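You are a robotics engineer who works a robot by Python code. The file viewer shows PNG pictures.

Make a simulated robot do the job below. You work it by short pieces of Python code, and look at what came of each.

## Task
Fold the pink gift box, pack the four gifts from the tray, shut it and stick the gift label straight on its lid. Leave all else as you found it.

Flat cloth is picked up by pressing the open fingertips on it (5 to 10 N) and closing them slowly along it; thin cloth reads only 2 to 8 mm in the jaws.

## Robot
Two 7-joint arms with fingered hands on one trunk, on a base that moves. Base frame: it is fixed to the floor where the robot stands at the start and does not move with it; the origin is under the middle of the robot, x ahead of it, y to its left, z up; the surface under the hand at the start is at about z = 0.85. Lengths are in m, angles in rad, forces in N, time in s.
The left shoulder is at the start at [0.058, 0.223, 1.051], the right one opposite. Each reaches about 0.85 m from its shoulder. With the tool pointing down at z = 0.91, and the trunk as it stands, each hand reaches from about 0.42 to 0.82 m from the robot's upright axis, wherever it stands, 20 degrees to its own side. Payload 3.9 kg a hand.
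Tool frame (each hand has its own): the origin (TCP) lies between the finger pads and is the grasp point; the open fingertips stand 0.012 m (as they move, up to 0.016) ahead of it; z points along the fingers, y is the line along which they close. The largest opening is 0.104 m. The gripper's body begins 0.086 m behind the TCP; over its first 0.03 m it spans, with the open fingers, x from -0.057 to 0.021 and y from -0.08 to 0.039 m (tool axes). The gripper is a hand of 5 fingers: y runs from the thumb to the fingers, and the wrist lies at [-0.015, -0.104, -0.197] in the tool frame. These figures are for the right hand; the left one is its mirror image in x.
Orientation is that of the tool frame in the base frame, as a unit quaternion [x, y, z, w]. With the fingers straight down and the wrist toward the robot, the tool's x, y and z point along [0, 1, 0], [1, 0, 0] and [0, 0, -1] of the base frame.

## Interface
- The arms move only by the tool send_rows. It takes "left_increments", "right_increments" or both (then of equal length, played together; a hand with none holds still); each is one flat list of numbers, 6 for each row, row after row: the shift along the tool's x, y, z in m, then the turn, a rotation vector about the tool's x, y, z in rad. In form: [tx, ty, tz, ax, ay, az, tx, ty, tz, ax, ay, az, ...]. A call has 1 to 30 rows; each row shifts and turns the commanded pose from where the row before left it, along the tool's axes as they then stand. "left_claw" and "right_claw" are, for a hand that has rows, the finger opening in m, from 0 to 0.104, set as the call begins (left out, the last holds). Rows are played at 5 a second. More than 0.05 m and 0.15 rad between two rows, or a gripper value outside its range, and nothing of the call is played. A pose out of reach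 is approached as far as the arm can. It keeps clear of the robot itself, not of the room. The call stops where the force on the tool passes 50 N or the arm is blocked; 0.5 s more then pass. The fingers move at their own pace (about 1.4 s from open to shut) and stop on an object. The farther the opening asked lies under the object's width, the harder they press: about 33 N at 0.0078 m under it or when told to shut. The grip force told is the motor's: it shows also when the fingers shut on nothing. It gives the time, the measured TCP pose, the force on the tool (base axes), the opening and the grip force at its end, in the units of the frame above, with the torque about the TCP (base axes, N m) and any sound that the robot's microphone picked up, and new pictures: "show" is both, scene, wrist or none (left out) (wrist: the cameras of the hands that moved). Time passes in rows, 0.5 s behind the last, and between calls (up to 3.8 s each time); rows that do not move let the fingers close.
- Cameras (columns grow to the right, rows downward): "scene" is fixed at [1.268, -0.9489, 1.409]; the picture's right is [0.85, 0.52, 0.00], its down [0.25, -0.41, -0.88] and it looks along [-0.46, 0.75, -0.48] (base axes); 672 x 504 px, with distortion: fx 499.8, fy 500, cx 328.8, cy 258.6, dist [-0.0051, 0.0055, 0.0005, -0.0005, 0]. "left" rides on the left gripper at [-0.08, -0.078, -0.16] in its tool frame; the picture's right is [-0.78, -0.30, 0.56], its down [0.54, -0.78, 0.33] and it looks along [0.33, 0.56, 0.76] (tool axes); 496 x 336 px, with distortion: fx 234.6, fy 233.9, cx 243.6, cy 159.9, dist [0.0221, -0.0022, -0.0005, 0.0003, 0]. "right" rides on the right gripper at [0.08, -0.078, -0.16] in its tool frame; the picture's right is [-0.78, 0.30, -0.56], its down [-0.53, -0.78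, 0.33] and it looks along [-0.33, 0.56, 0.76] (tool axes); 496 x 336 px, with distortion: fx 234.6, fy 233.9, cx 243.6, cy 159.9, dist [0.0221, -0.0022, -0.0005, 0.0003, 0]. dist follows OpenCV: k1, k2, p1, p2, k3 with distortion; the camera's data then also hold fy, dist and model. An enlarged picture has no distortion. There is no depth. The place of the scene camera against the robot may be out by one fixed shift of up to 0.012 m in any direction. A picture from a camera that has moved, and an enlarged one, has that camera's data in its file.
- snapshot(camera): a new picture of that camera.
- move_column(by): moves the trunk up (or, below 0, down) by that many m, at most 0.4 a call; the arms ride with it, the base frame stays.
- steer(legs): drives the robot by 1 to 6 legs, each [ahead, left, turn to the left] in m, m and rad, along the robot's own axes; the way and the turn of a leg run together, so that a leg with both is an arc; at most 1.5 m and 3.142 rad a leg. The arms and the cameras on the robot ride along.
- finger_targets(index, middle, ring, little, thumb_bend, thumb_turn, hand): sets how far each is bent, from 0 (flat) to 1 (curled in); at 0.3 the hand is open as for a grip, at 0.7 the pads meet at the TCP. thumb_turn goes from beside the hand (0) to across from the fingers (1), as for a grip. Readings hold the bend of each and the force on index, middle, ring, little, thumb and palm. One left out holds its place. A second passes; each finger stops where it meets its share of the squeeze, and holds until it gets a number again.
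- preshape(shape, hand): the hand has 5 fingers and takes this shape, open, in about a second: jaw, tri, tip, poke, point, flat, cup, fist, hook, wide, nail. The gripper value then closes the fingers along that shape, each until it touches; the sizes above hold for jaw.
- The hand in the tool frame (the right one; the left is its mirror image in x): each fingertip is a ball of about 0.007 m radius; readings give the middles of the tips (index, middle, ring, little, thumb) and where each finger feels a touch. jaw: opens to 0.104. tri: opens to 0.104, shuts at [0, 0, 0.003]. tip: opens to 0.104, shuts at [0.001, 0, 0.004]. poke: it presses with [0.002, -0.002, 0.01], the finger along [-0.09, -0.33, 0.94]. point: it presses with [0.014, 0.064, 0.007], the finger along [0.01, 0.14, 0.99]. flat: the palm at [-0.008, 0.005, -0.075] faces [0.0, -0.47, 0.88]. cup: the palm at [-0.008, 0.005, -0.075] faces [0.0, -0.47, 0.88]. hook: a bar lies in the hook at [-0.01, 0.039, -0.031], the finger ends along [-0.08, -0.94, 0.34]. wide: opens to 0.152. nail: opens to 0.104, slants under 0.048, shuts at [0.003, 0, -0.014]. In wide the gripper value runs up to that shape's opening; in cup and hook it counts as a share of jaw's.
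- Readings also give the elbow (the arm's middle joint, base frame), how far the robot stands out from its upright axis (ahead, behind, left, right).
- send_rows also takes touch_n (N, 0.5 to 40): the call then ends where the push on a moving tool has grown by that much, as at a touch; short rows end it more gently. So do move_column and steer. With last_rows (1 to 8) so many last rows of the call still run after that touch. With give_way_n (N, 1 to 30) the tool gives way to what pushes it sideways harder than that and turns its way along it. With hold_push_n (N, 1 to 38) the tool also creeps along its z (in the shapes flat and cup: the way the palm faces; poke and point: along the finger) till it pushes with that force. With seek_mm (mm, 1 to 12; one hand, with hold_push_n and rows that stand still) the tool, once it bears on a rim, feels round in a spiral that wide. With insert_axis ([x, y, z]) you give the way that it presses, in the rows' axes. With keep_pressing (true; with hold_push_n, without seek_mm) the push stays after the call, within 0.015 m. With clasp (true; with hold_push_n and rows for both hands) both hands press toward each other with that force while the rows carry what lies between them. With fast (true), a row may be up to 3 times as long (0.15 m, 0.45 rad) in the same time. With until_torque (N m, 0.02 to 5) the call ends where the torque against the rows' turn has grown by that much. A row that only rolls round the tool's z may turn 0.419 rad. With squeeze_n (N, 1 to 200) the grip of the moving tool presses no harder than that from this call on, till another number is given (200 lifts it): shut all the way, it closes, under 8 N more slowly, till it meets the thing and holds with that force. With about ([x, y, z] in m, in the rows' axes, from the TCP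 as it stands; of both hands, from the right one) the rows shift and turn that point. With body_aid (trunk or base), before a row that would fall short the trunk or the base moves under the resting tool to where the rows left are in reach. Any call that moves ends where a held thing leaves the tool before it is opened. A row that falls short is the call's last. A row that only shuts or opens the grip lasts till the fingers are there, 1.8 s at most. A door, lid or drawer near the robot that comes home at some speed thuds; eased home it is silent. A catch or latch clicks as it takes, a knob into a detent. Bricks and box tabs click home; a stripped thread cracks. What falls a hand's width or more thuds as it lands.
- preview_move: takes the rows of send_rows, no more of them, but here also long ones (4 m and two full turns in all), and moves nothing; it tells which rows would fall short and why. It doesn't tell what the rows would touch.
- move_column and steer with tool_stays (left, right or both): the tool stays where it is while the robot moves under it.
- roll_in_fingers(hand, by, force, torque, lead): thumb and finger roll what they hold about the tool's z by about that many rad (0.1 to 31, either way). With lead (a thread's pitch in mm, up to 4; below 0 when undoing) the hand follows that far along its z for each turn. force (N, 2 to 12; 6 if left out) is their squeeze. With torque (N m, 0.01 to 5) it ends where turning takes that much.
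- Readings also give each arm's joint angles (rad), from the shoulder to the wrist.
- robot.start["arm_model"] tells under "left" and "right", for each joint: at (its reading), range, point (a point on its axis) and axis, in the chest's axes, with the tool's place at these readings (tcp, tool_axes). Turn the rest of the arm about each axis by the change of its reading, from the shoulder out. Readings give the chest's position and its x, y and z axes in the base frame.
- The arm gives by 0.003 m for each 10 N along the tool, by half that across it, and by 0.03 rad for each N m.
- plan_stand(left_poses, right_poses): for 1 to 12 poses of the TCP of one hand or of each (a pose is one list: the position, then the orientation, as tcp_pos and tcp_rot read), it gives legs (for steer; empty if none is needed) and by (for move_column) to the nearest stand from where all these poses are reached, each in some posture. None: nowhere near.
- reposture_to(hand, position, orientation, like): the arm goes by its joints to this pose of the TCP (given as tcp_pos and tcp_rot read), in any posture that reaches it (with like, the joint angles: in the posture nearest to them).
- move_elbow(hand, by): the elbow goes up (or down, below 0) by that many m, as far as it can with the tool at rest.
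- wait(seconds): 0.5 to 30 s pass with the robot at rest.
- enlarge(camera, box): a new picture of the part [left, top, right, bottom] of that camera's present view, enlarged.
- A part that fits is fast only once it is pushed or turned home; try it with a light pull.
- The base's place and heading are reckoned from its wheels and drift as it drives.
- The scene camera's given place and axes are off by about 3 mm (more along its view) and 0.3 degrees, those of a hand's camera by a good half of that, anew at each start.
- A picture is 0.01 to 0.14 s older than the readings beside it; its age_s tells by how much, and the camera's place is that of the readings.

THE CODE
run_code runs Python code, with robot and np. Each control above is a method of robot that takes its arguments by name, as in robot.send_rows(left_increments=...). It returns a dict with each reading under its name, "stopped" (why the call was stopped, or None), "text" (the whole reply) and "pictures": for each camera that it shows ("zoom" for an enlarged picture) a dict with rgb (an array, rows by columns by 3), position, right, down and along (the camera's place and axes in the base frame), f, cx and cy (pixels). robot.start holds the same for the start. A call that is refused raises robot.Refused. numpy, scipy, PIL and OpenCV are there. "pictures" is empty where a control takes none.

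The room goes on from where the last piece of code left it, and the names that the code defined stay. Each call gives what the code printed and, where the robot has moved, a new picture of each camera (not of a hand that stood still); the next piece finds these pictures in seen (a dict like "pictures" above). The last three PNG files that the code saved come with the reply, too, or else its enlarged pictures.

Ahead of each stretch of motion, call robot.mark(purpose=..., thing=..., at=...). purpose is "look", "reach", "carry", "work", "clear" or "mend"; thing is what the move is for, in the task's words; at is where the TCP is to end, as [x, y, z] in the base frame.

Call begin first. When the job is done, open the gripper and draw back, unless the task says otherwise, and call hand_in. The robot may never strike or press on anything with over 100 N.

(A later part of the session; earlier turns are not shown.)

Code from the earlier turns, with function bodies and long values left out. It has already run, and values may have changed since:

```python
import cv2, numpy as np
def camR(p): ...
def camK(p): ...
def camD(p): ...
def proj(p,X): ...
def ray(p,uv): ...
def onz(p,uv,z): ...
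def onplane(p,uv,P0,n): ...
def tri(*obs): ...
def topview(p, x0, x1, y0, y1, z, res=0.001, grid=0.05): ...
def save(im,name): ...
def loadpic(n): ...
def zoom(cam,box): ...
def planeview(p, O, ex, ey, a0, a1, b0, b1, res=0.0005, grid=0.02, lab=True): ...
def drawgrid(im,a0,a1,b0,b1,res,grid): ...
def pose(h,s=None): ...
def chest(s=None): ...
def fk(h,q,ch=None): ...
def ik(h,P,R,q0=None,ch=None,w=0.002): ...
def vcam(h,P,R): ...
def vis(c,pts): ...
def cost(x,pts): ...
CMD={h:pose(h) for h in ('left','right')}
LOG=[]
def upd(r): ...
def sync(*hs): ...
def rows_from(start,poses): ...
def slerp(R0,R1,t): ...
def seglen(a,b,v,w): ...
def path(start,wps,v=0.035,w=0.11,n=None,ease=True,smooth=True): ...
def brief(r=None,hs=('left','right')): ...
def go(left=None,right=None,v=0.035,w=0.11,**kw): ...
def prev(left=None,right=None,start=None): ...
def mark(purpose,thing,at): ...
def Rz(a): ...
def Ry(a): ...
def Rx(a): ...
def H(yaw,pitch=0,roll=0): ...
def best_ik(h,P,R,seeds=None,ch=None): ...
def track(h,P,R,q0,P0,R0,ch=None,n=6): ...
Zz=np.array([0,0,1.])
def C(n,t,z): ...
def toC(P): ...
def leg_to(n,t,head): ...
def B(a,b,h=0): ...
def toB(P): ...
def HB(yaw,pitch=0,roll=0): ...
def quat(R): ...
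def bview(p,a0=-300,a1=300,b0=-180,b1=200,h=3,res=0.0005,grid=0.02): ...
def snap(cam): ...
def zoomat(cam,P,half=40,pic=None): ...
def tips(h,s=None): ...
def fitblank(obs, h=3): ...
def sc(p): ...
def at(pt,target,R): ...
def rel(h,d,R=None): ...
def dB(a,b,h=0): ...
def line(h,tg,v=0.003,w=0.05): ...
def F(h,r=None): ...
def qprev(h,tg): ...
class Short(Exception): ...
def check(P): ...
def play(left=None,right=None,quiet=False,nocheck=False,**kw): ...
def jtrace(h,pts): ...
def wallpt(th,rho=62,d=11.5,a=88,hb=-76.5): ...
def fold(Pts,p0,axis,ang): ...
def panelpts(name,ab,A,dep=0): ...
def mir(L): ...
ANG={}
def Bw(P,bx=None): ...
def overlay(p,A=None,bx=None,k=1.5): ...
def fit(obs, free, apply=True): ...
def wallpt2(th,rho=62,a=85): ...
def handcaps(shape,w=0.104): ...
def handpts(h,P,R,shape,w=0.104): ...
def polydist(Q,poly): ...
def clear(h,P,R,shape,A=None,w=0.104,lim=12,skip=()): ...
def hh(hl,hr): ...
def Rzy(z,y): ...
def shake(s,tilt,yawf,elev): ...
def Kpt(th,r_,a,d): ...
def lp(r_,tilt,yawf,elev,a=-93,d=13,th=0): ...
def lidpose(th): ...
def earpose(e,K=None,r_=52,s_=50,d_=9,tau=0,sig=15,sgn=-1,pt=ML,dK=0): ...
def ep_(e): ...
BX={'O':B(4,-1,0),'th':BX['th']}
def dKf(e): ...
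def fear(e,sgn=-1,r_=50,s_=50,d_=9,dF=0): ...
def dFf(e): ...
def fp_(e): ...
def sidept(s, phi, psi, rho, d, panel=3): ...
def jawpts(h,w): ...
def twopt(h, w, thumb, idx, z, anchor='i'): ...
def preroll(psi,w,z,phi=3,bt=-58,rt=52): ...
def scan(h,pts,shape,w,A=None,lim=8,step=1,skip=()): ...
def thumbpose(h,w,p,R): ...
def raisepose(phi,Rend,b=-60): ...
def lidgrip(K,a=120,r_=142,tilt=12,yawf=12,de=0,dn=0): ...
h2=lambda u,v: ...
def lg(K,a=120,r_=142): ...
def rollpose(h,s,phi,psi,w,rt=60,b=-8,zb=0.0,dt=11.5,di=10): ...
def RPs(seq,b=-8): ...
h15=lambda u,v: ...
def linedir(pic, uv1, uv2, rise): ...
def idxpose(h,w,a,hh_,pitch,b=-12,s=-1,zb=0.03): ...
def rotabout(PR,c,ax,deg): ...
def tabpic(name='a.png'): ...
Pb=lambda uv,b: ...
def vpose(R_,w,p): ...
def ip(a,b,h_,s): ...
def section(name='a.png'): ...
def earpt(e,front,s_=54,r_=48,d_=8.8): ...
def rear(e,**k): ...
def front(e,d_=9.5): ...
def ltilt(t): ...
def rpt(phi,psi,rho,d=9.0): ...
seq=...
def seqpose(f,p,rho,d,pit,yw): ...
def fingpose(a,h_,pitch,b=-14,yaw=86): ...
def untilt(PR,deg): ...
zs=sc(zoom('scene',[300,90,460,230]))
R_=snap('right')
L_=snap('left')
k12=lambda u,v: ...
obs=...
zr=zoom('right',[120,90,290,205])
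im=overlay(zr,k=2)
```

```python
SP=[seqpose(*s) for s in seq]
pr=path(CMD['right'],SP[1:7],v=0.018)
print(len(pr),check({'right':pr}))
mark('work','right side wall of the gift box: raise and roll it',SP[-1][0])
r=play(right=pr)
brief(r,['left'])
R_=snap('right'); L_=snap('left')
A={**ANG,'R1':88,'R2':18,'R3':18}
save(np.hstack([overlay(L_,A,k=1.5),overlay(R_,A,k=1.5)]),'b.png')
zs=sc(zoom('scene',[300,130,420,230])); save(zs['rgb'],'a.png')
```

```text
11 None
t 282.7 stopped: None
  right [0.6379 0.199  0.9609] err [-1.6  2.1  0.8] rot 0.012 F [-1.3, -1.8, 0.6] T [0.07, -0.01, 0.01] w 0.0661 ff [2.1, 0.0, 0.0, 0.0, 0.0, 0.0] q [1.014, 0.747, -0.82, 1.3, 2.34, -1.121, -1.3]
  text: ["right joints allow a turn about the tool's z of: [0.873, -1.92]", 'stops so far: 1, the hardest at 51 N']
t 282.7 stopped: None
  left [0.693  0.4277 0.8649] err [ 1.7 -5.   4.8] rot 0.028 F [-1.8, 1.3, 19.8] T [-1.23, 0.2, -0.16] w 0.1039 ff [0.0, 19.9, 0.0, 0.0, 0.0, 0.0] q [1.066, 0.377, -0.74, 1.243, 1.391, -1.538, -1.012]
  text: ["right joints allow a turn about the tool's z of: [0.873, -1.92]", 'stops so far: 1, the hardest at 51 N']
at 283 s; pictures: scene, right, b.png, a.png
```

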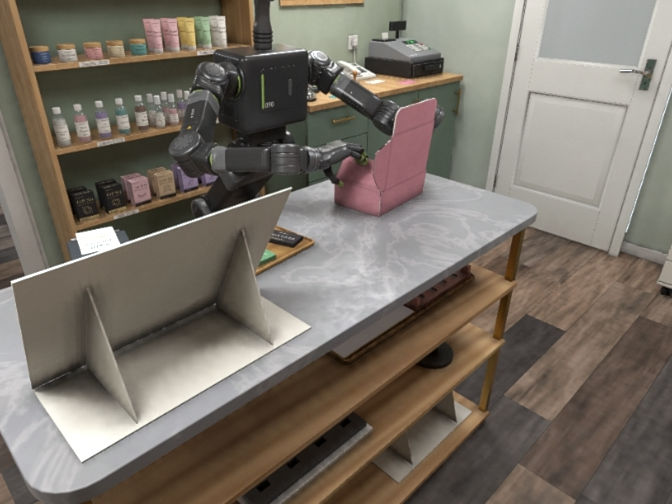

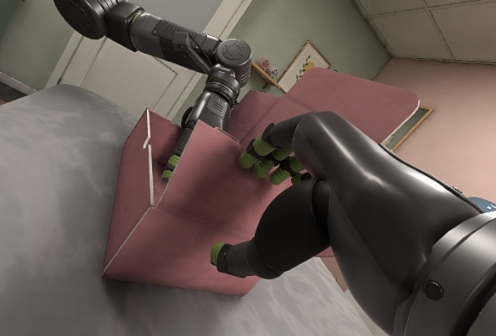

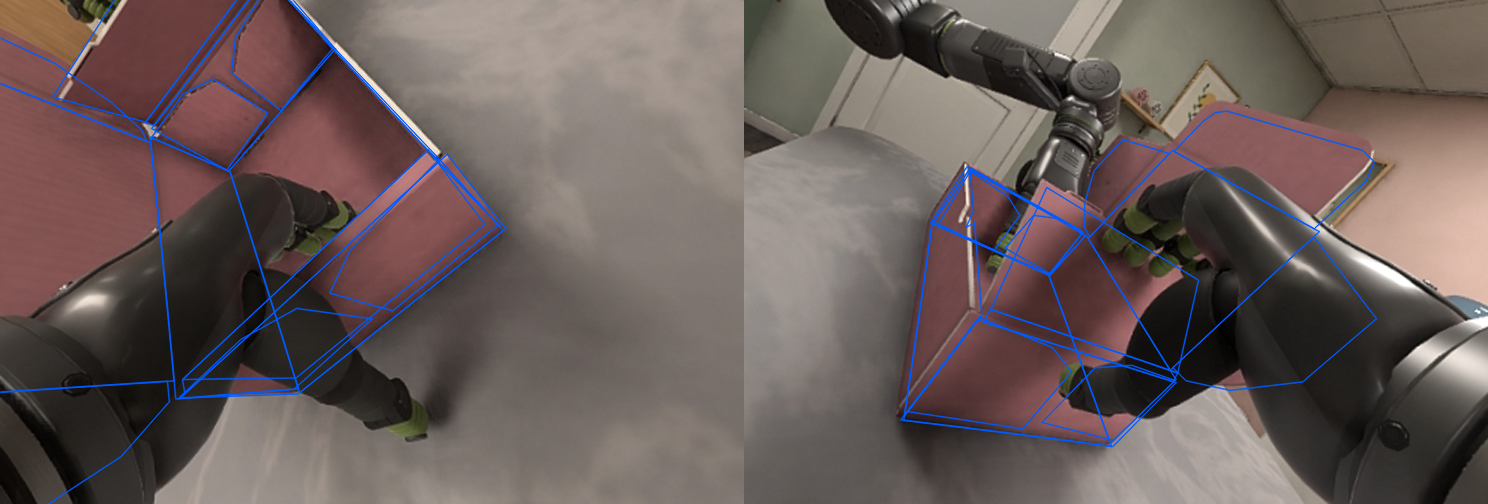

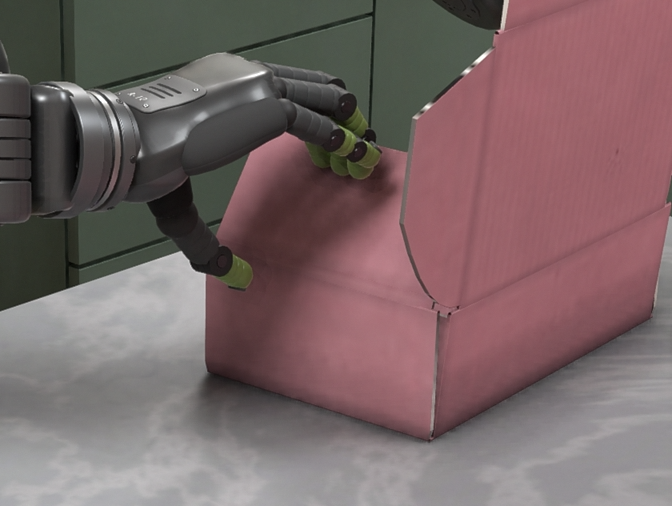

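```python
pr=path(CMD['right'],SP[7:],v=0.008)
print(len(pr))
r=play(right=pr,touch_n=12)
brief(r,['left'])
print(toB(tips('right')).round(0))
R_=snap('right'); L_=snap('left')
A={**ANG,'R1':87,'R2':68,'R3':68}
save(np.hstack([overlay(L_,A,k=1.5),overlay(R_,A,k=1.5)]),'b.png')
zr=zoomat('right',B(110,-76,55),half=70); save(np.hstack([zr['rgb'],overlay(zr,A,k=1)]),'a.png')
```

```text
11
t 286.0 stopped: None
  right [0.6508 0.2075 0.9085] err [-3.4  3.9 -0.1] rot 0.013 F [-0.1, 2.0, 1.2] T [0.08, 0.01, 0.06] w 0.0662 ff [0.1, 3.0, 0.0, 0.0, 0.0, 0.0] q [1.396, 0.524, -1.218, 1.131, 1.848, -1.403, -1.1]
  text: ["right joints allow a turn about the tool's z of: [4.014, -0.873]", 'stops so far: 1, the hardest at 51 N']
t 286.0 stopped: None
  left [0.6931 0.4276 0.8645] err [ 1.8 -5.1  4.4] rot 0.028 F [-2.6, -1.7, 18.8] T [-1.21, 0.18, -0.13] w 0.1039 ff [0.1, 19.3, 0.0, 0.0, 0.0, 0.1] q [1.066, 0.374, -0.742, 1.241, 1.389, -1.536, -1.014]
  text: ["right joints allow a turn about the tool's z of: [4.014, -0.873]", 'stops so far: 1, the hardest at 51 N']
[[ 73. -16.  54.]
 [ 73.   2.  54.]
 [ 73.  18.  57.]
 [ 72.  32.  69.]
 [155. -13.  56.]]
at 286 s; pictures: scene, right, b.png, a.png
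```

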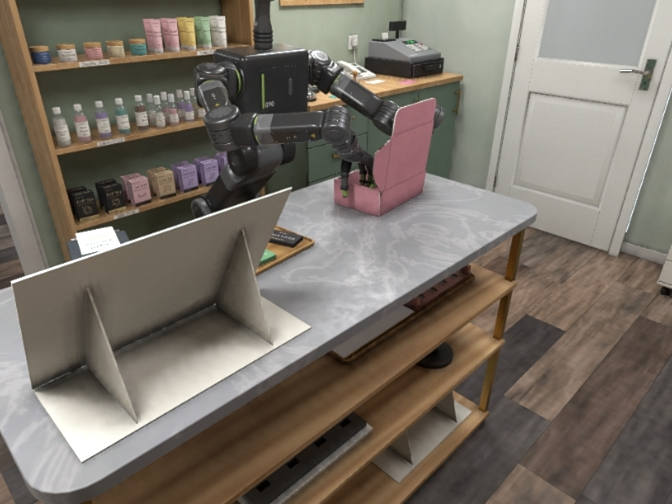

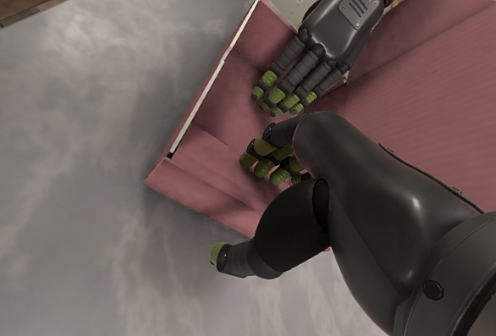

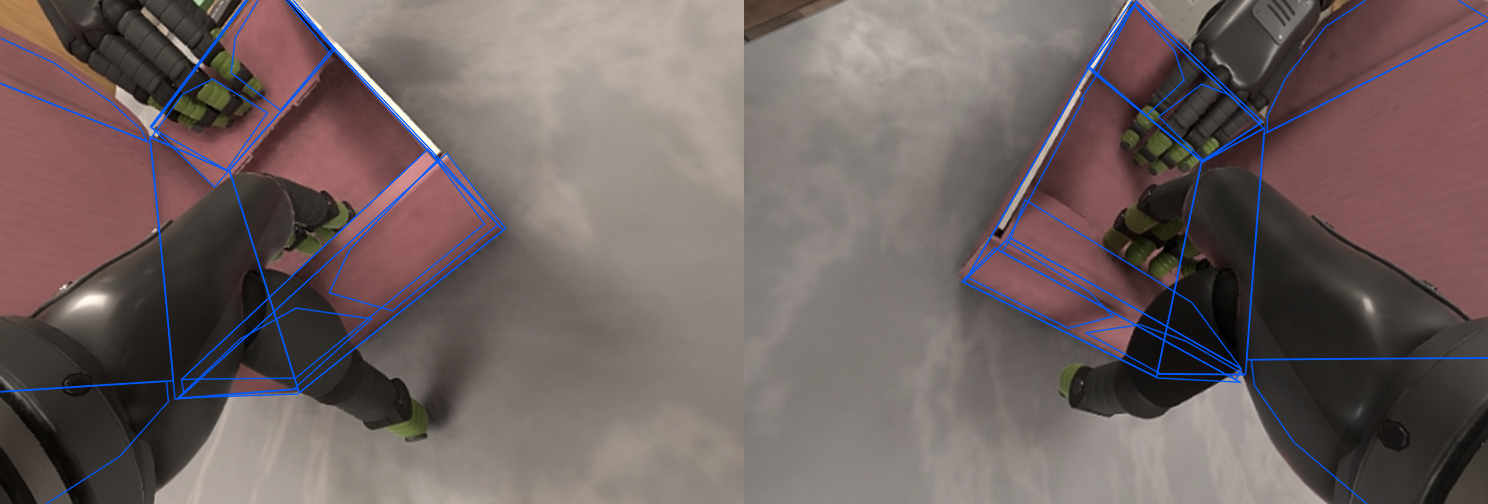

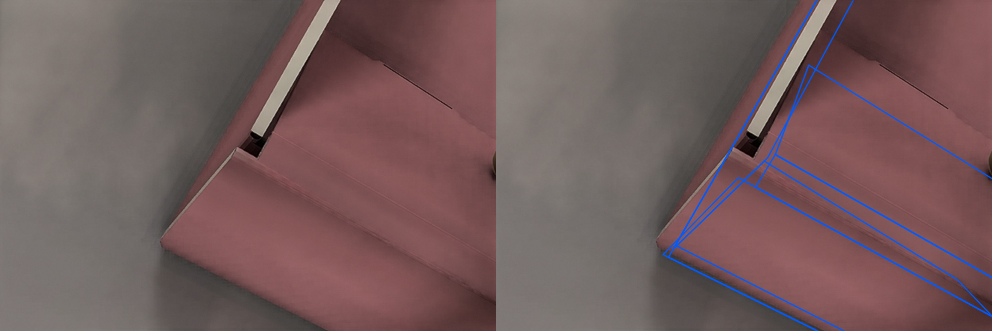

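```python
obs=[(zr,(236,149),'R1',(193,-78),1.5),(zr,(329,35),'R3',(270.5,-72),2.5),(zr,(162,244),'base',(120,-78),3),(L_,h15(215,185),'R3',(270.5,72),2),(L_,h15(327,65),'R3',(270.5,-72),2),(L_,h15(499,227),'base',(-120.5,-78),3),(L_,h15(442,152),'F',(-116,-151),1.5),(zr,(258,134),'F',(116,-151),1.5)]
ANG.update(R1=87,R2=68,R3=68)
fit(obs,['pose','R1','R3','F'],apply=False)
idx=[i for i,l in enumerate(LOG) if 'click' in l.get('text','')]
print(idx,len(LOG))
Mb=np.array([dB(1000,0),dB(0,1000),Zz])
for i in range(idx[0]-4,idx[0]+2):
    l=LOG[i]; print(i,l['t'],[x for x in l['text'].split('\n') if 'heard' in x])
    for h in ('left','right'):
        p,R=pose(h,l); print('  ',h,toB(p).round(0),'y',(Mb@R[:,1]).round(2),'z',(Mb@R[:,2]).round(2),'F',l[h+'_contact_force'],'w',l[h+'_grip_width'],l[h+'_finger forces'],toB(tips(h,l))[[0,1,4]].round(0).tolist())
```

```text
fit {'R1': 91.0, 'R3': 63.4, 'F': 89.1} [ 0.9  0.8 -1.1] res [2.  1.3 3.6 3.8 7.4 5.9 1.1 2.3]
[108] 118
104 246.9 []
   left [-288.  -31.   14.] y [ 0.99 -0.13  0.03] z [ 0.03  0.01 -1.  ] F [-0.2, -5.7, -0.1] w 0.0129 [20.4, 7.2, 2.2, 0.0, 24.0, 0.0] [[-267.0, -41.0, 11.0], [-267.0, -23.0, 11.0], [-285.0, -33.0, 13.0]]
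   right [-275. -114.   83.] y [-0.22  0.95  0.22] z [-0.05  0.22 -0.98] F [0.0, 0.3, 31.4] w 0.0357 [0.0, 31.6, 0.0, 0.0, 0.1, 0.1] [[-287.0, -90.0, 84.0], [-271.0, -88.0, 84.0], [-270.0, -138.0, 74.0]]
105 248.3 []
   left [-273.  -33.   14.] y [ 0.99 -0.13  0.03] z [ 0.03  0.01 -1.  ] F [1.2, 4.3, -0.1] w 0.0126 [14.2, 5.8, 3.8, 0.5, 29.0, 0.0] [[-256.0, -43.0, 11.0], [-254.0, -26.0, 12.0], [-273.0, -32.0, 12.0]]
   right [-274. -112.   84.] y [-0.22  0.95  0.2 ] z [-0.04  0.2  -0.98] F [-1.2, -2.2, 22.1] w 0.0361 [0.0, 21.8, 0.1, 0.0, 0.1, 0.0] [[-285.0, -88.0, 85.0], [-269.0, -86.0, 85.0], [-268.0, -136.0, 76.0]]
106 251.5 []
   left [-275.  -34.   14.] y [ 0.99 -0.13  0.05] z [ 0.05  0.01 -1.  ] F [7.6, 2.3, 21.6] w 0.0139 [31.1, 7.4, 4.3, 1.3, 33.1, 0.1] [[-257.0, -41.0, 12.0], [-255.0, -25.0, 12.0], [-273.0, -34.0, 14.0]]
   right [-266.  -99.   82.] y [-0.09  0.75  0.66] z [-0.07  0.65 -0.75] F [-3.8, 1.1, 0.3] w 0.0354 [0.1, 0.0, 0.0, 0.1, 3.3, 0.1] [[-275.0, -77.0, 95.0], [-258.0, -76.0, 95.0], [-264.0, -117.0, 62.0]]
107 253.4 []
   left [-274.  -34.   15.] y [ 0.99 -0.14  0.04] z [ 0.04  0.   -1.  ] F [5.6, 0.9, 6.1] w 0.0138 [23.3, 7.4, 3.8, 0.8, 29.0, 0.1] [[-257.0, -42.0, 12.0], [-254.0, -26.0, 12.0], [-272.0, -34.0, 15.0]]
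   right [-259. -103.   69.] y [-0.06  0.83  0.56] z [-0.05  0.56 -0.83] F [-6.1, 0.1, 18.5] w 0.0374 [17.7, 0.0, 0.1, 0.0, 0.1, 0.0] [[-267.0, -76.0, 82.0], [-249.0, -78.0, 80.0], [-258.0, -121.0, 53.0]]
108 255.2 ['heard: click, click']
   left [-274.  -34.   14.] y [ 0.99 -0.14  0.04] z [ 0.04  0.   -1.  ] F [0.7, -0.6, 5.1] w 0.012 [10.4, 1.1, 0.7, 0.4, 5.2, 0.0] [[-254.0, -43.0, 11.0], [-252.0, -26.0, 11.0], [-275.0, -33.0, 13.0]]
   right [-258. -103.   68.] y [-0.05  0.82  0.57] z [-0.05  0.57 -0.82] F [3.4, -0.1, 26.6] w 0.0382 [26.0, 0.1, 0.0, 0.1, 0.1, 0.1] [[-265.0, -75.0, 82.0], [-248.0, -79.0, 78.0], [-256.0, -122.0, 51.0]]
109 260.0 []
   left [-146.    1.   12.] y [ 0.99 -0.14  0.06] z [ 0.06  0.01 -1.  ] F [1.2, 5.1, 34.7] w 0.0124 [37.6, 6.4, 3.1, 0.2, 34.1, 0.0] [[-128.0, -8.0, 11.0], [-126.0, 9.0, 11.0], [-146.0, -0.0, 10.0]]
   right [187.  36.  64.] y [ 0.24  0.97 -0.01] z [-0.59  0.14 -0.79] F [0.0, 0.3, -0.1] w 0.0494 [0.0, 0.1, 0.0, 0.0, 0.1, 0.0] [[188.0, 69.0, 64.0], [201.0, 65.0, 55.0], [178.0, 4.0, 63.0]]
at 286 s; pictures: none, as the robot has not moved
```

```python
p1=fingpose(81,25,-1,b=-10,yaw=89)
p2=(B(121,-4,19),HB(89,0))
print(toB(p1[0]),clear('right',*p1,'jaw',{'R1':88,'R2':76,'R3':76},0.066,lim=6))
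print(clear('right',*p2,'jaw',{'R1':90,'R2':88,'R3':90},0.012,lim=6), hh((*CMD['left'],'jaw',0.104),(*p1,'jaw',0.066)))
mark('work','right side wall of the gift box: press its inner wall against the ears',p2[0])
r=play(right=path(CMD['right'],[p1],v=0.008),touch_n=12)
print(toB(tips('right')).round(0))
if not r['stopped']:
    r=play(right=path(CMD['right'],[p2],n=6),right_claw=0.0,squeeze_n=8)
    brief(r,['left'])
    print(toB(tips('right')).round(0))
R_=snap('right'); L_=snap('left')
zl=zoomat('left',B(112,0,30),half=80); zr=zoomat('right',B(115,-76,55),half=50); save(np.hstack([cv2.resize(zl['rgb'],None,fx=1.5,fy=1.5)[:495],cv2.resize(zr['rgb'],None,fx=1.5,fy=1.5)[:495]]),'a.png')
```

```text
[121.014   -4.6975  30.1974] R3/m2:-8 R3/i2:-8 R3/r2:-6 R3/l2:1 R3/m1:6 R3/i1:6
base/m2:5 base/i2:5 eFR/i2:1 eKR/l2:-2 eKR/r2:1 eKR/m2:1 eKR/l1:6 R1/l2:1 R1/r2:3 R1/m2:4 R1/t2:4 R1/i2:4 R3/i2:-8 R3/m2:-8 R3/r2:-8 R3/l2:-7 R3/l1:-3 R3/r1:-1 R3/m1:-1 R3/i1:0 (100, 'l0', 'r0')
t 288.0 stopped: None
  right [0.654  0.2032 0.8807] err [-2.3  4.   0.5] rot 0.013 F [-0.2, 1.4, 2.0] T [0.09, -0.01, 0.03] w 0.0654 ff [0.1, 1.6, 0.0, 0.1, 0.1, 0.0] q [1.365, 0.511, -1.246, 1.086, 1.852, -1.374, -1.171]
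  text: ["right joints allow a turn about the tool's z of: [4.014, -0.873]", 'stops so far: 1, the hardest at 51 N']
[[ 77. -13.  26.]
 [ 77.   4.  26.]
 [ 77.  22.  29.]
 [ 76.  35.  41.]
 [159.  -8.  29.]]
t 289.7 stopped: None
  right [0.6532 0.202  0.869 ] err [-3.8  2.9  0. ] rot 0.013 F [-0.2, 1.4, 1.5] T [0.07, -0.03, 0.0] w 0.0539 ff [0.1, 0.8, 0.3, 0.8, 0.0, 0.0] q [1.34, 0.511, -1.239, 1.073, 1.854, -1.363, -1.196]
  text: ["right joints allow a turn about the tool's z of: [4.014, -0.698]", 'stops so far: 1, the hardest at 51 N']
t 289.7 stopped: None
  left [0.6919 0.4269 0.8648] err [ 0.6 -5.8  4.7] rot 0.028 F [-3.3, -2.4, 20.2] T [-1.22, 0.22, -0.13] w 0.1039 ff [0.1, 19.5, 0.0, 0.0, 0.0, 0.1] q [1.065, 0.374, -0.742, 1.239, 1.389, -1.534, -1.014]
  text: ["right joints allow a turn about the tool's z of: [4.014, -0.698]", 'stops so far: 1, the hardest at 51 N']
[[ 77. -13.  15.]
 [ 78.   3.  14.]
 [ 81.  20.  18.]
 [ 87.  36.  31.]
 [144.  -9.  16.]]
at 291 s; pictures: scene, right, a.png
```

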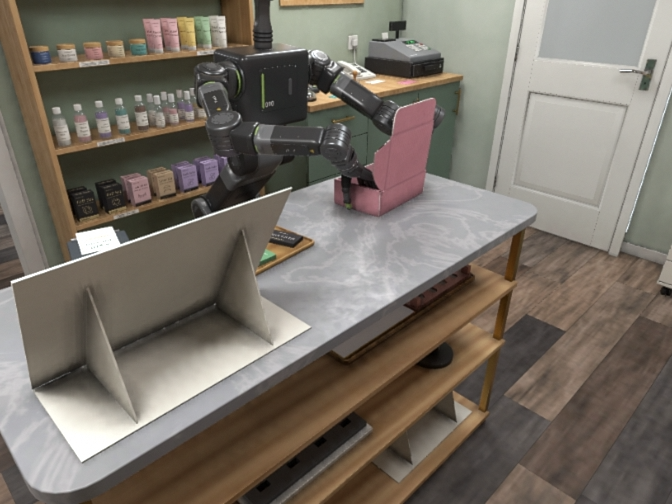

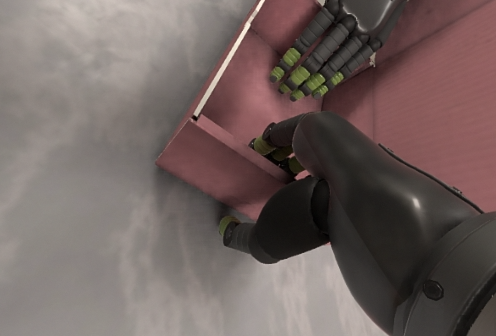

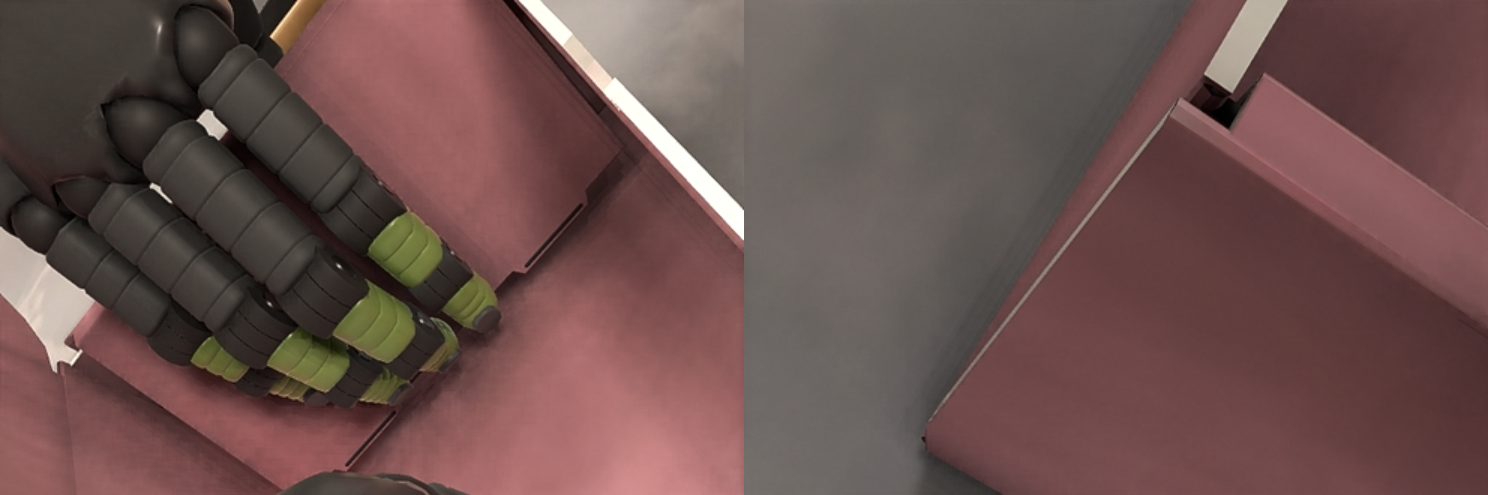

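```python
r=upd(robot.wait(seconds=1.0)); brief(r)
print(toB(tips('right')).round(0))
R_=snap('right'); L_=snap('left')
zl=zoomat('left',B(112,0,30),half=80); zr=zoomat('right',B(115,-76,55),half=50); save(np.hstack([cv2.resize(zl['rgb'],None,fx=1.5,fy=1.5)[:495],cv2.resize(zr['rgb'],None,fx=1.5,fy=1.5)[:495]]),'a.png')
```

```text
t 293.6 stopped: None
  left [0.6919 0.4267 0.8648] err [ 0.6 -6.   4.7] rot 0.028 F [-3.1, -1.6, 19.9] T [-1.24, 0.2, -0.18] w 0.1036 ff [0.0, 19.8, 0.0, 0.0, 0.1, 0.0] q [1.065, 0.374, -0.742, 1.239, 1.389, -1.534, -1.014]
  right [0.6526 0.2021 0.8689] err [-4.4  3.  -0.1] rot 0.015 F [0.1, -0.3, 0.5] T [-0.02, 0.0, 0.05] w 0.0377 ff [1.0, 0.5, 0.3, 0.0, 1.6, 0.0] q [1.342, 0.51, -1.239, 1.073, 1.854, -1.363, -1.196]
  text: ['stops so far: 1, the hardest at 51 N']
[[ 85. -14.  14.]
 [ 84.   3.  15.]
 [ 85.  19.  17.]
 [ 85.  34.  30.]
 [126. -10.  20.]]
at 294 s; pictures: scene, right, a.png
```

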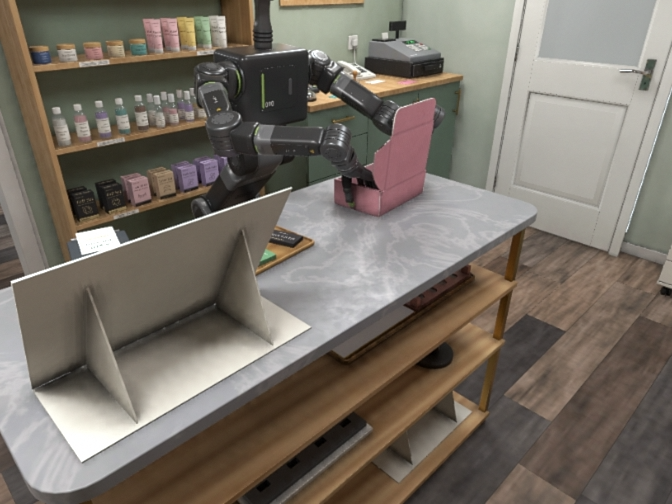

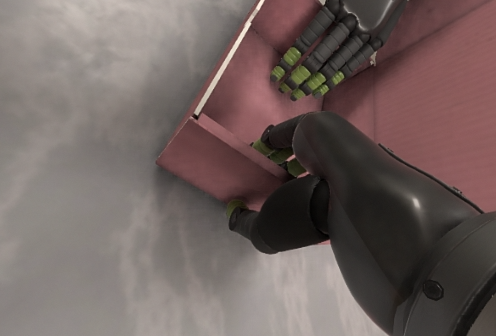

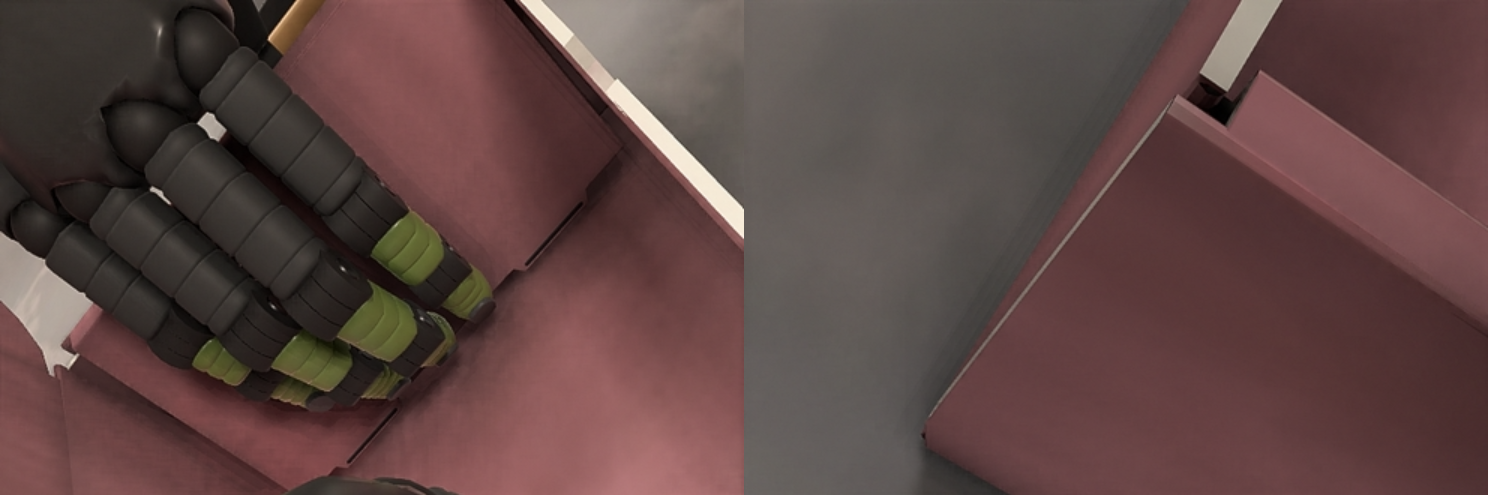

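```python
r=play(right=[CMD['right']]*3,right_claw=0.0,squeeze_n=14)
brief(r,['left'])
print(toB(tips('right')).round(0))
R_=snap('right'); L_=snap('left')
zl=zoomat('left',B(112,0,30),half=80); zr=zoomat('right',B(115,-76,55),half=50); save(np.hstack([cv2.resize(zl['rgb'],None,fx=1.5,fy=1.5)[:495],cv2.resize(zr['rgb'],None,fx=1.5,fy=1.5)[:495]]),'a.png')
```

```text
t 294.9 stopped: None
  right [0.6532 0.2015 0.8691] err [-3.8  2.4  0.1] rot 0.015 F [-0.5, -2.4, 0.3] T [0.01, -0.03, 0.05] w 0.0325 ff [3.3, 2.2, 0.9, 0.0, 9.0, 0.0] q [1.342, 0.511, -1.239, 1.072, 1.854, -1.365, -1.197]
  text: ["right joints allow a turn about the tool's z of: [4.014, -0.698]", 'stops so far: 1, the hardest at 51 N']
t 294.9 stopped: None
  left [0.6919 0.4267 0.865 ] err [ 0.6 -6.   4.9] rot 0.028 F [-2.0, 0.0, 19.8] T [-1.22, 0.23, -0.18] w 0.1036 ff [0.0, 20.2, 0.0, 0.1, 0.1, 0.0] q [1.065, 0.374, -0.742, 1.239, 1.389, -1.534, -1.016]
  text: ["right joints allow a turn about the tool's z of: [4.014, -0.698]", 'stops so far: 1, the hardest at 51 N']
[[ 86. -14.  14.]
 [ 86.   4.  16.]
 [ 87.  20.  18.]
 [ 89.  35.  30.]
 [124.  -9.  18.]]
at 295 s; pictures: scene, right, a.png
```

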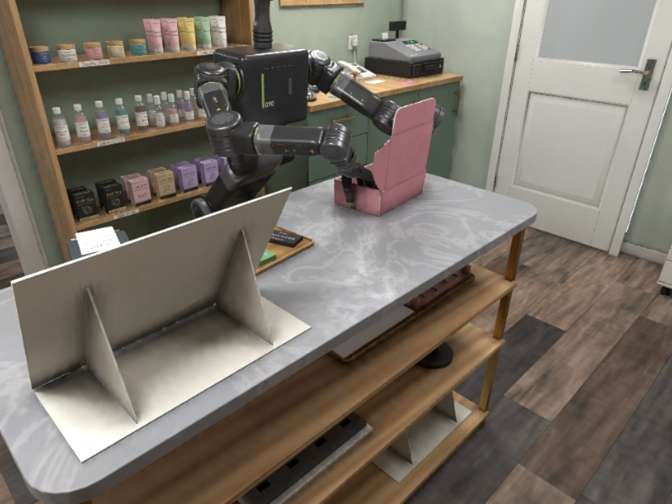

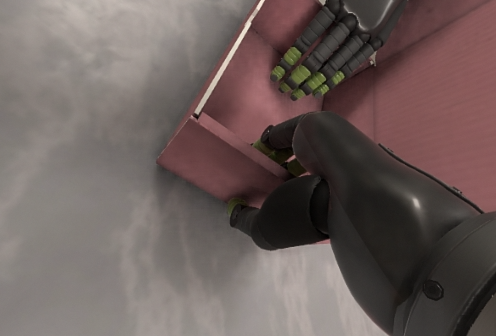

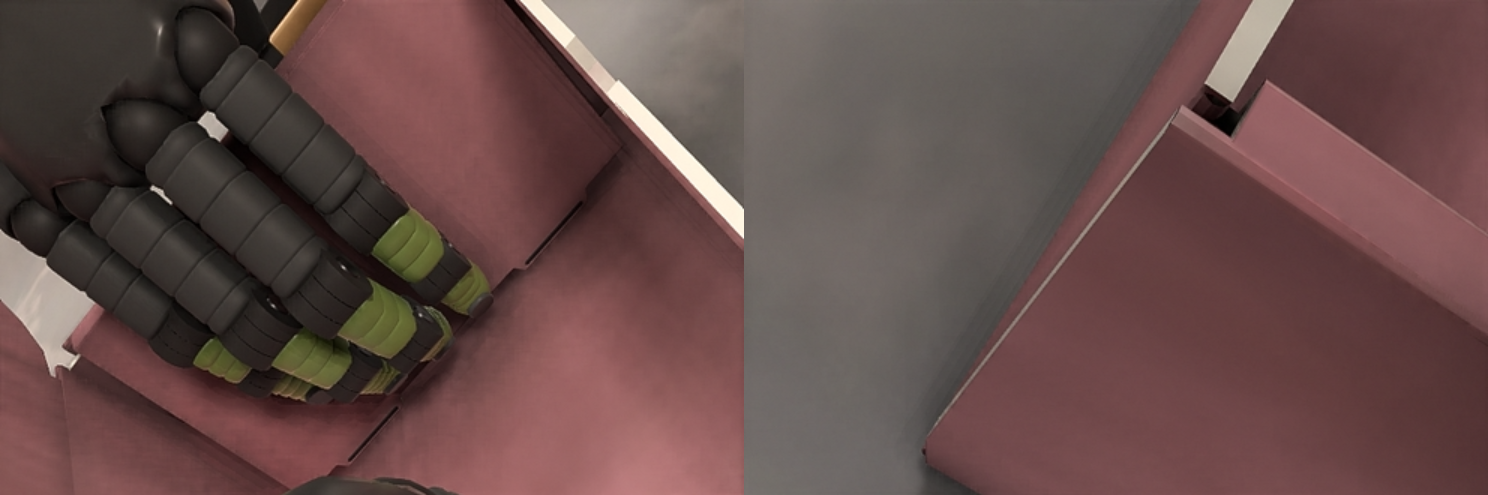

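```python
r=upd(robot.wait(seconds=0.5)); brief(r,['right']); print(toB(tips('right')).round(0))
zl=zoomat('left',B(102,-45,5),half=26); zr=zoomat('right',B(115,-76,76),half=20); 
up=lambda z,k=1.5:cv2.resize(z['rgb'],None,fx=k,fy=k,interpolation=cv2.INTER_CUBIC)
save(np.hstack([up(zl)[:490],up(zr)[:490]]),'a.png')
save(planeview(zr,B(0,-76,0),dB(1000,0),Zz,0.095,0.130,0.060,0.090,res=0.00005,grid=0.005),'b.png')
print(toB(zl['position']),toB(zr['position']))
```

```text
t 295.5 stopped: None
  right [0.6533 0.2016 0.8693] err [-3.7  2.5  0.3] rot 0.018 F [-1.5, -0.6, 1.9] T [0.02, -0.01, 0.07] w 0.0309 ff [4.2, 2.7, 0.9, 0.0, 9.3, 0.1] q [1.342, 0.51, -1.237, 1.068, 1.855, -1.365, -1.201]
  text: ['stops so far: 1, the hardest at 51 N']
[[ 88. -14.  15.]
 [ 87.   3.  15.]
 [ 89.  20.  19.]
 [ 90.  35.  31.]
 [124.  -9.  18.]]
[-197.3722  -71.355   174.1   ] [196.0807 -86.3828 181.6   ]
at 296 s; pictures: scene, a.png, b.png
```

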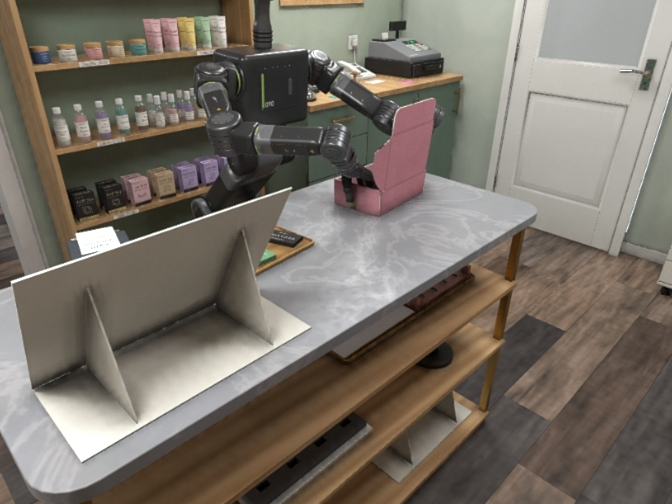

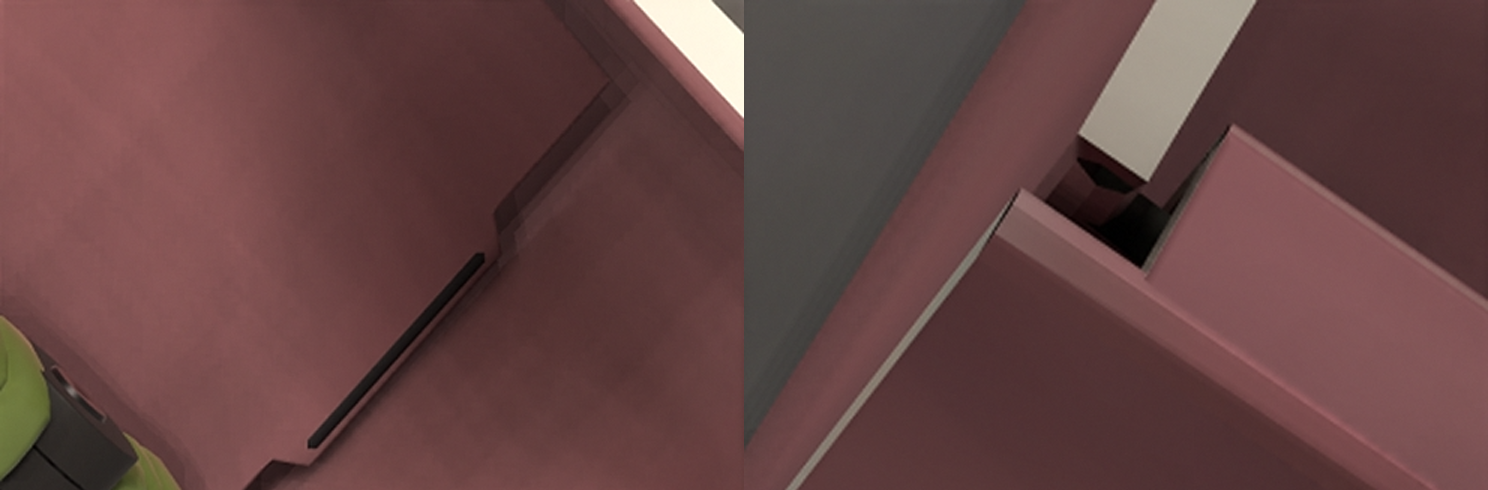

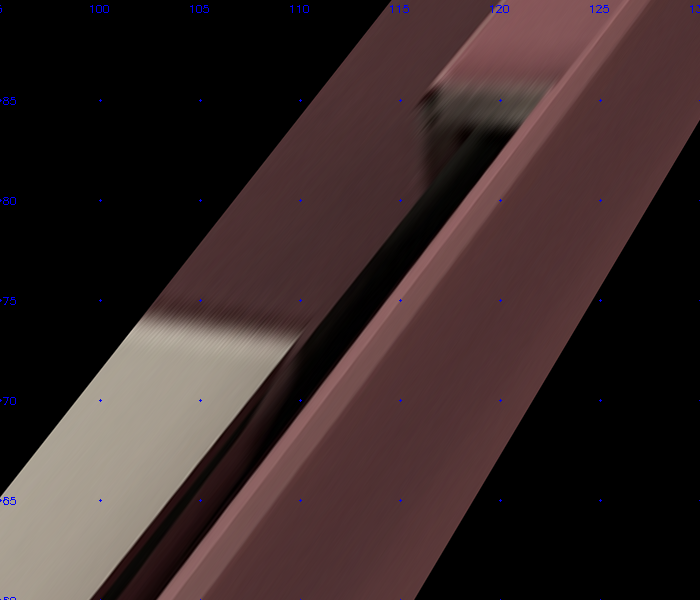

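```python
r=play(right=[CMD['right']]*5,right_claw=0.0,squeeze_n=28)
brief(r,['left'])
print(toB(tips('right')).round(0))
zl=zoomat('left',B(112,0,30),half=80); zr=zoomat('right',B(115,-76,55),half=50); save(np.hstack([up(zl)[:495],up(zr)[:495]]),'a.png')
```

```text
t 297.0 stopped: None
  right [0.6529 0.1987 0.8672] err [-4.1 -0.4 -1.8] rot 0.017 F [-0.5, -6.6, -0.7] T [-0.02, -0.03, 0.09] w 0.0191 ff [8.1, 4.0, 2.0, 0.3, 21.1, 0.0] q [1.34, 0.511, -1.239, 1.065, 1.852, -1.367, -1.204]
  text: ["right joints allow a turn about the tool's z of: [4.014, -0.698]", 'stops so far: 1, the hardest at 51 N']
t 297.0 stopped: None
  left [0.6937 0.428  0.8657] err [ 2.4 -4.7  5.6] rot 0.026 F [-1.2, 3.0, 21.2] T [-1.18, 0.18, -0.13] w 0.1027 ff [0.0, 21.1, 0.1, 0.0, 0.0, 0.0] q [1.066, 0.375, -0.742, 1.241, 1.388, -1.534, -1.012]
  text: ["right joints allow a turn about the tool's z of: [4.014, -0.698]", 'stops so far: 1, the hardest at 51 N']
[[100. -13.  15.]
 [100.   3.  13.]
 [100.  19.  18.]
 [ 98.  36.  29.]
 [118.  -9.  18.]]
at 297 s; pictures: scene, right, a.png
```

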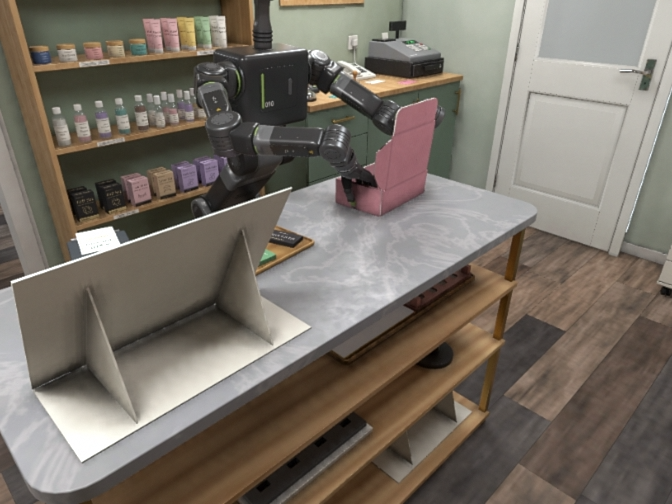

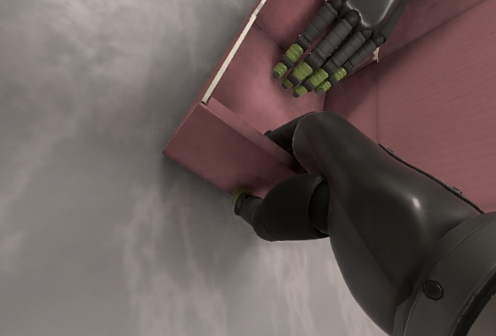

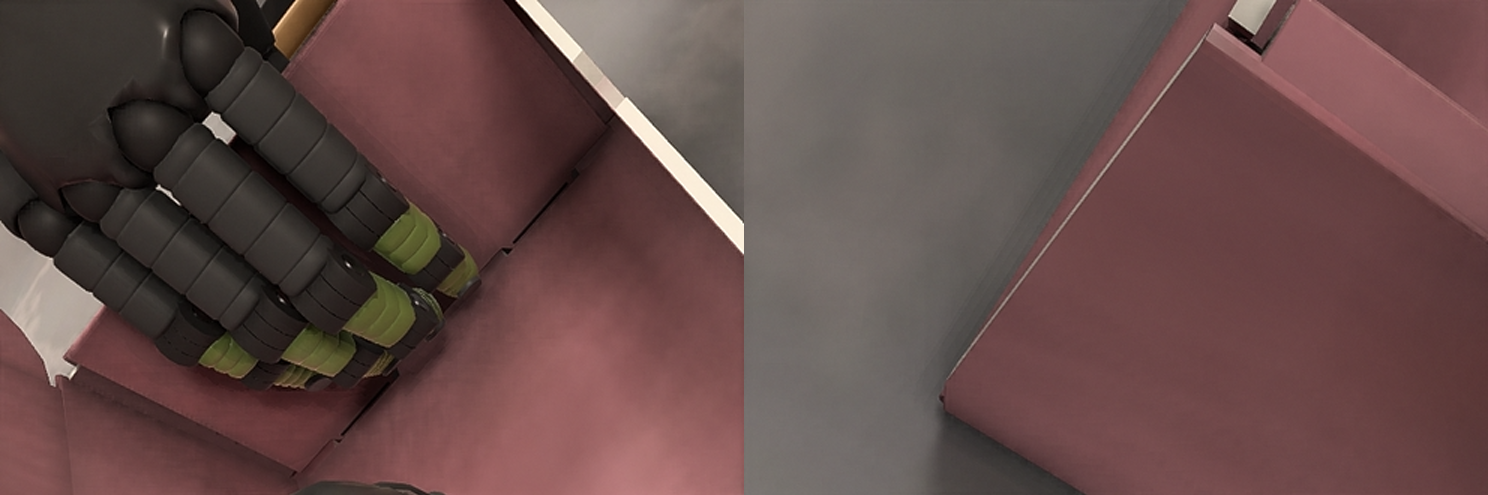

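```python
R_=snap('right'); L_=snap('left')
z2=zoomat('left',B(105,-45,5),half=26); 
ANG.update(R1=90,R2=80,R3=98,F=90)
obs=[(zr,((1209-744+.5)/1.5-.5,(36+.5)/1.5-.5),'R1',(193,-78),2),(zr,((944-744+.5)/1.5-.5,(402+.5)/1.5-.5),'base',(120,-78),3),(zr,((1242-744+.5)/1.5-.5,(27+.5)/1.5-.5),'F',(116,-151),1.5)]
save(np.vstack([np.hstack([up(L_),up(R_)]),np.hstack([up(z2)[:490],up(z2)[:490]*0])]),'a.png')
```

```text
at 297 s; pictures: a.png
```

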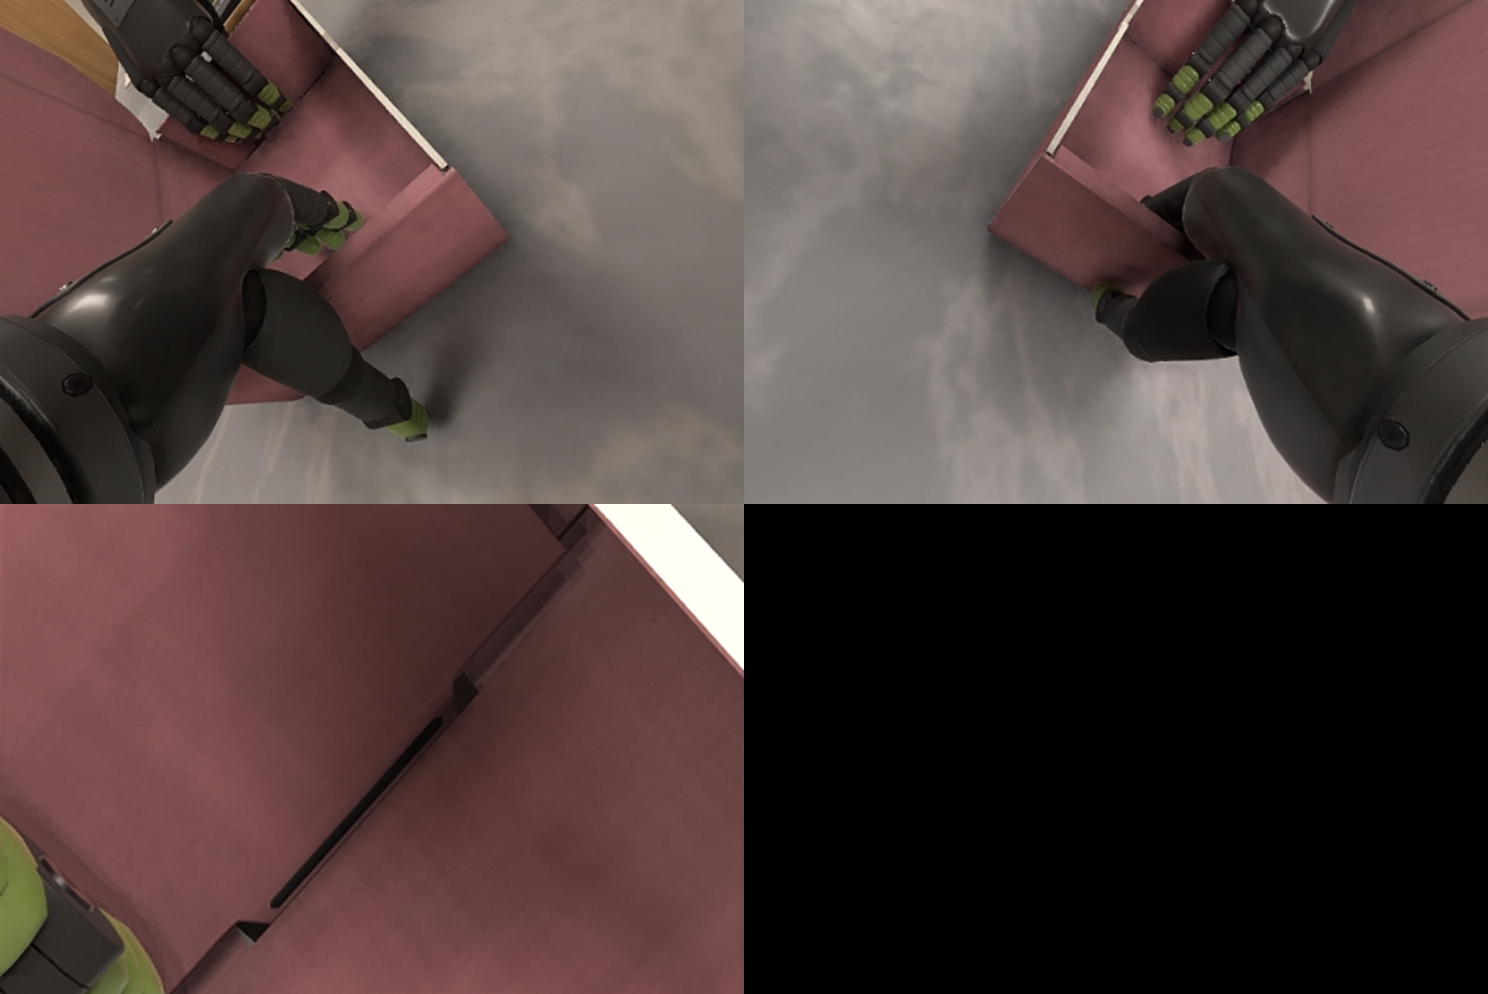

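```python
obs=[(L_,h15(511,238),'base',(-120.5,-78),3),(L_,h15(447,168),'F',(-116,-151),1.5),(L_,h15(304,400),'base',(-120.5,78),3),(R_,h15(245,229),'base',(120.5,-78),3),(R_,h15(308,152),'F',(116,-151),1.5)]
fit(obs,['pose'])
print(toB(tips('right')).round(0))
# ridge corner from both cameras
print(toB(onz(zr,((1209-744+.5)/1.5-.5,(36+.5)/1.5-.5),0.925)), toB(onz(zr,((1310-744+.5)/1.5-.5,(0+.5)/1.5-.5),0.928)), toB(onz(zr,((1262-744+.5)/1.5-.5,(55+.5)/1.5-.5),0.926)))
IL=jawpts('left',0.036)[0]; print(IL)
for yaw,pit in ((0,30),(-15,30),(-30,25),(-45,15),(-30,10),(-60,10)):
    pp=at(IL,B(113,-54,84),HB(yaw,pit))
    q=jtrace('left',path(CMD['left'],[(B(-80,-30,110),HB(-75,5)),pp]))[-1]
    print(yaw,pit,hh((*pp,'jaw',0.036),(*pose('right'),'jaw',0.012)),clear('left',*pp,'jaw',None,0.036,lim=8),q.round(2))
```

```text
fit {} [-6.5  1.1 -1. ] res [4.2 1.3 2.4 4.4 2.5]
[[107. -12.  15.]
 [106.   4.  13.]
 [106.  20.  18.]
 [104.  36.  29.]
 [125.  -7.  18.]]
[[114.6129 -79.1412  75.    ]] [[107.9205 -74.226   78.    ]] [[113.8555 -75.0351  76.    ]]
[-0.006   0.025   0.0073]
0 30 (25, 'm2', 'palm') eFR/i2:5 R1/i2:3 R2/i2:-2 R3/i2:0 R3/m2:8 [ 0.87 -0.16 -1.2   1.69 -0.43 -1.76  1.15  0.04]
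-15 30 (20, 'm2', 'palm') eFR/i2:5 R1/i2:4 R2/i2:-2 R3/i2:0 R3/m2:8 [ 0.94  0.03 -1.24  1.84 -0.2  -1.57  1.13  0.01]
-30 25 (12, 'r2', 'palm') F/t2:4 eFR/i2:6 R1/i2:4 R2/i2:-2 R2/m2:8 R3/i2:0 R3/m2:7 [ 0.99  0.16 -1.16  1.89  0.11 -1.35  0.94  0.  ]
-45 15 (0, 'r2', 'palm') F/t2:-3 eFR/i2:6 R1/i2:4 R2/i2:-1 R2/m2:5 R3/i2:0 R3/m2:5 [ 1.13  0.23 -1.14  1.8   0.58 -1.22  0.67  0.  ]
-30 10 (6, 'r1', 'palm') F/t2:6 eFR/i2:6 R1/i2:4 R2/i2:-1 R2/m2:7 R3/i2:1 R3/m2:6 [ 1.32  0.16 -1.32  1.75  0.58 -1.4   1.06  0.  ]
-60 10 (-8, 'r2', 'palm') F/t2:-5 eFR/i2:6 R1/i2:4 R2/i2:-1 R2/m2:2 R3/i2:0 R3/m2:2 [ 1.22  0.25 -1.14  1.65  0.95 -1.11  0.31  0.  ]
at 297 s; pictures: none, as the robot has not moved
```

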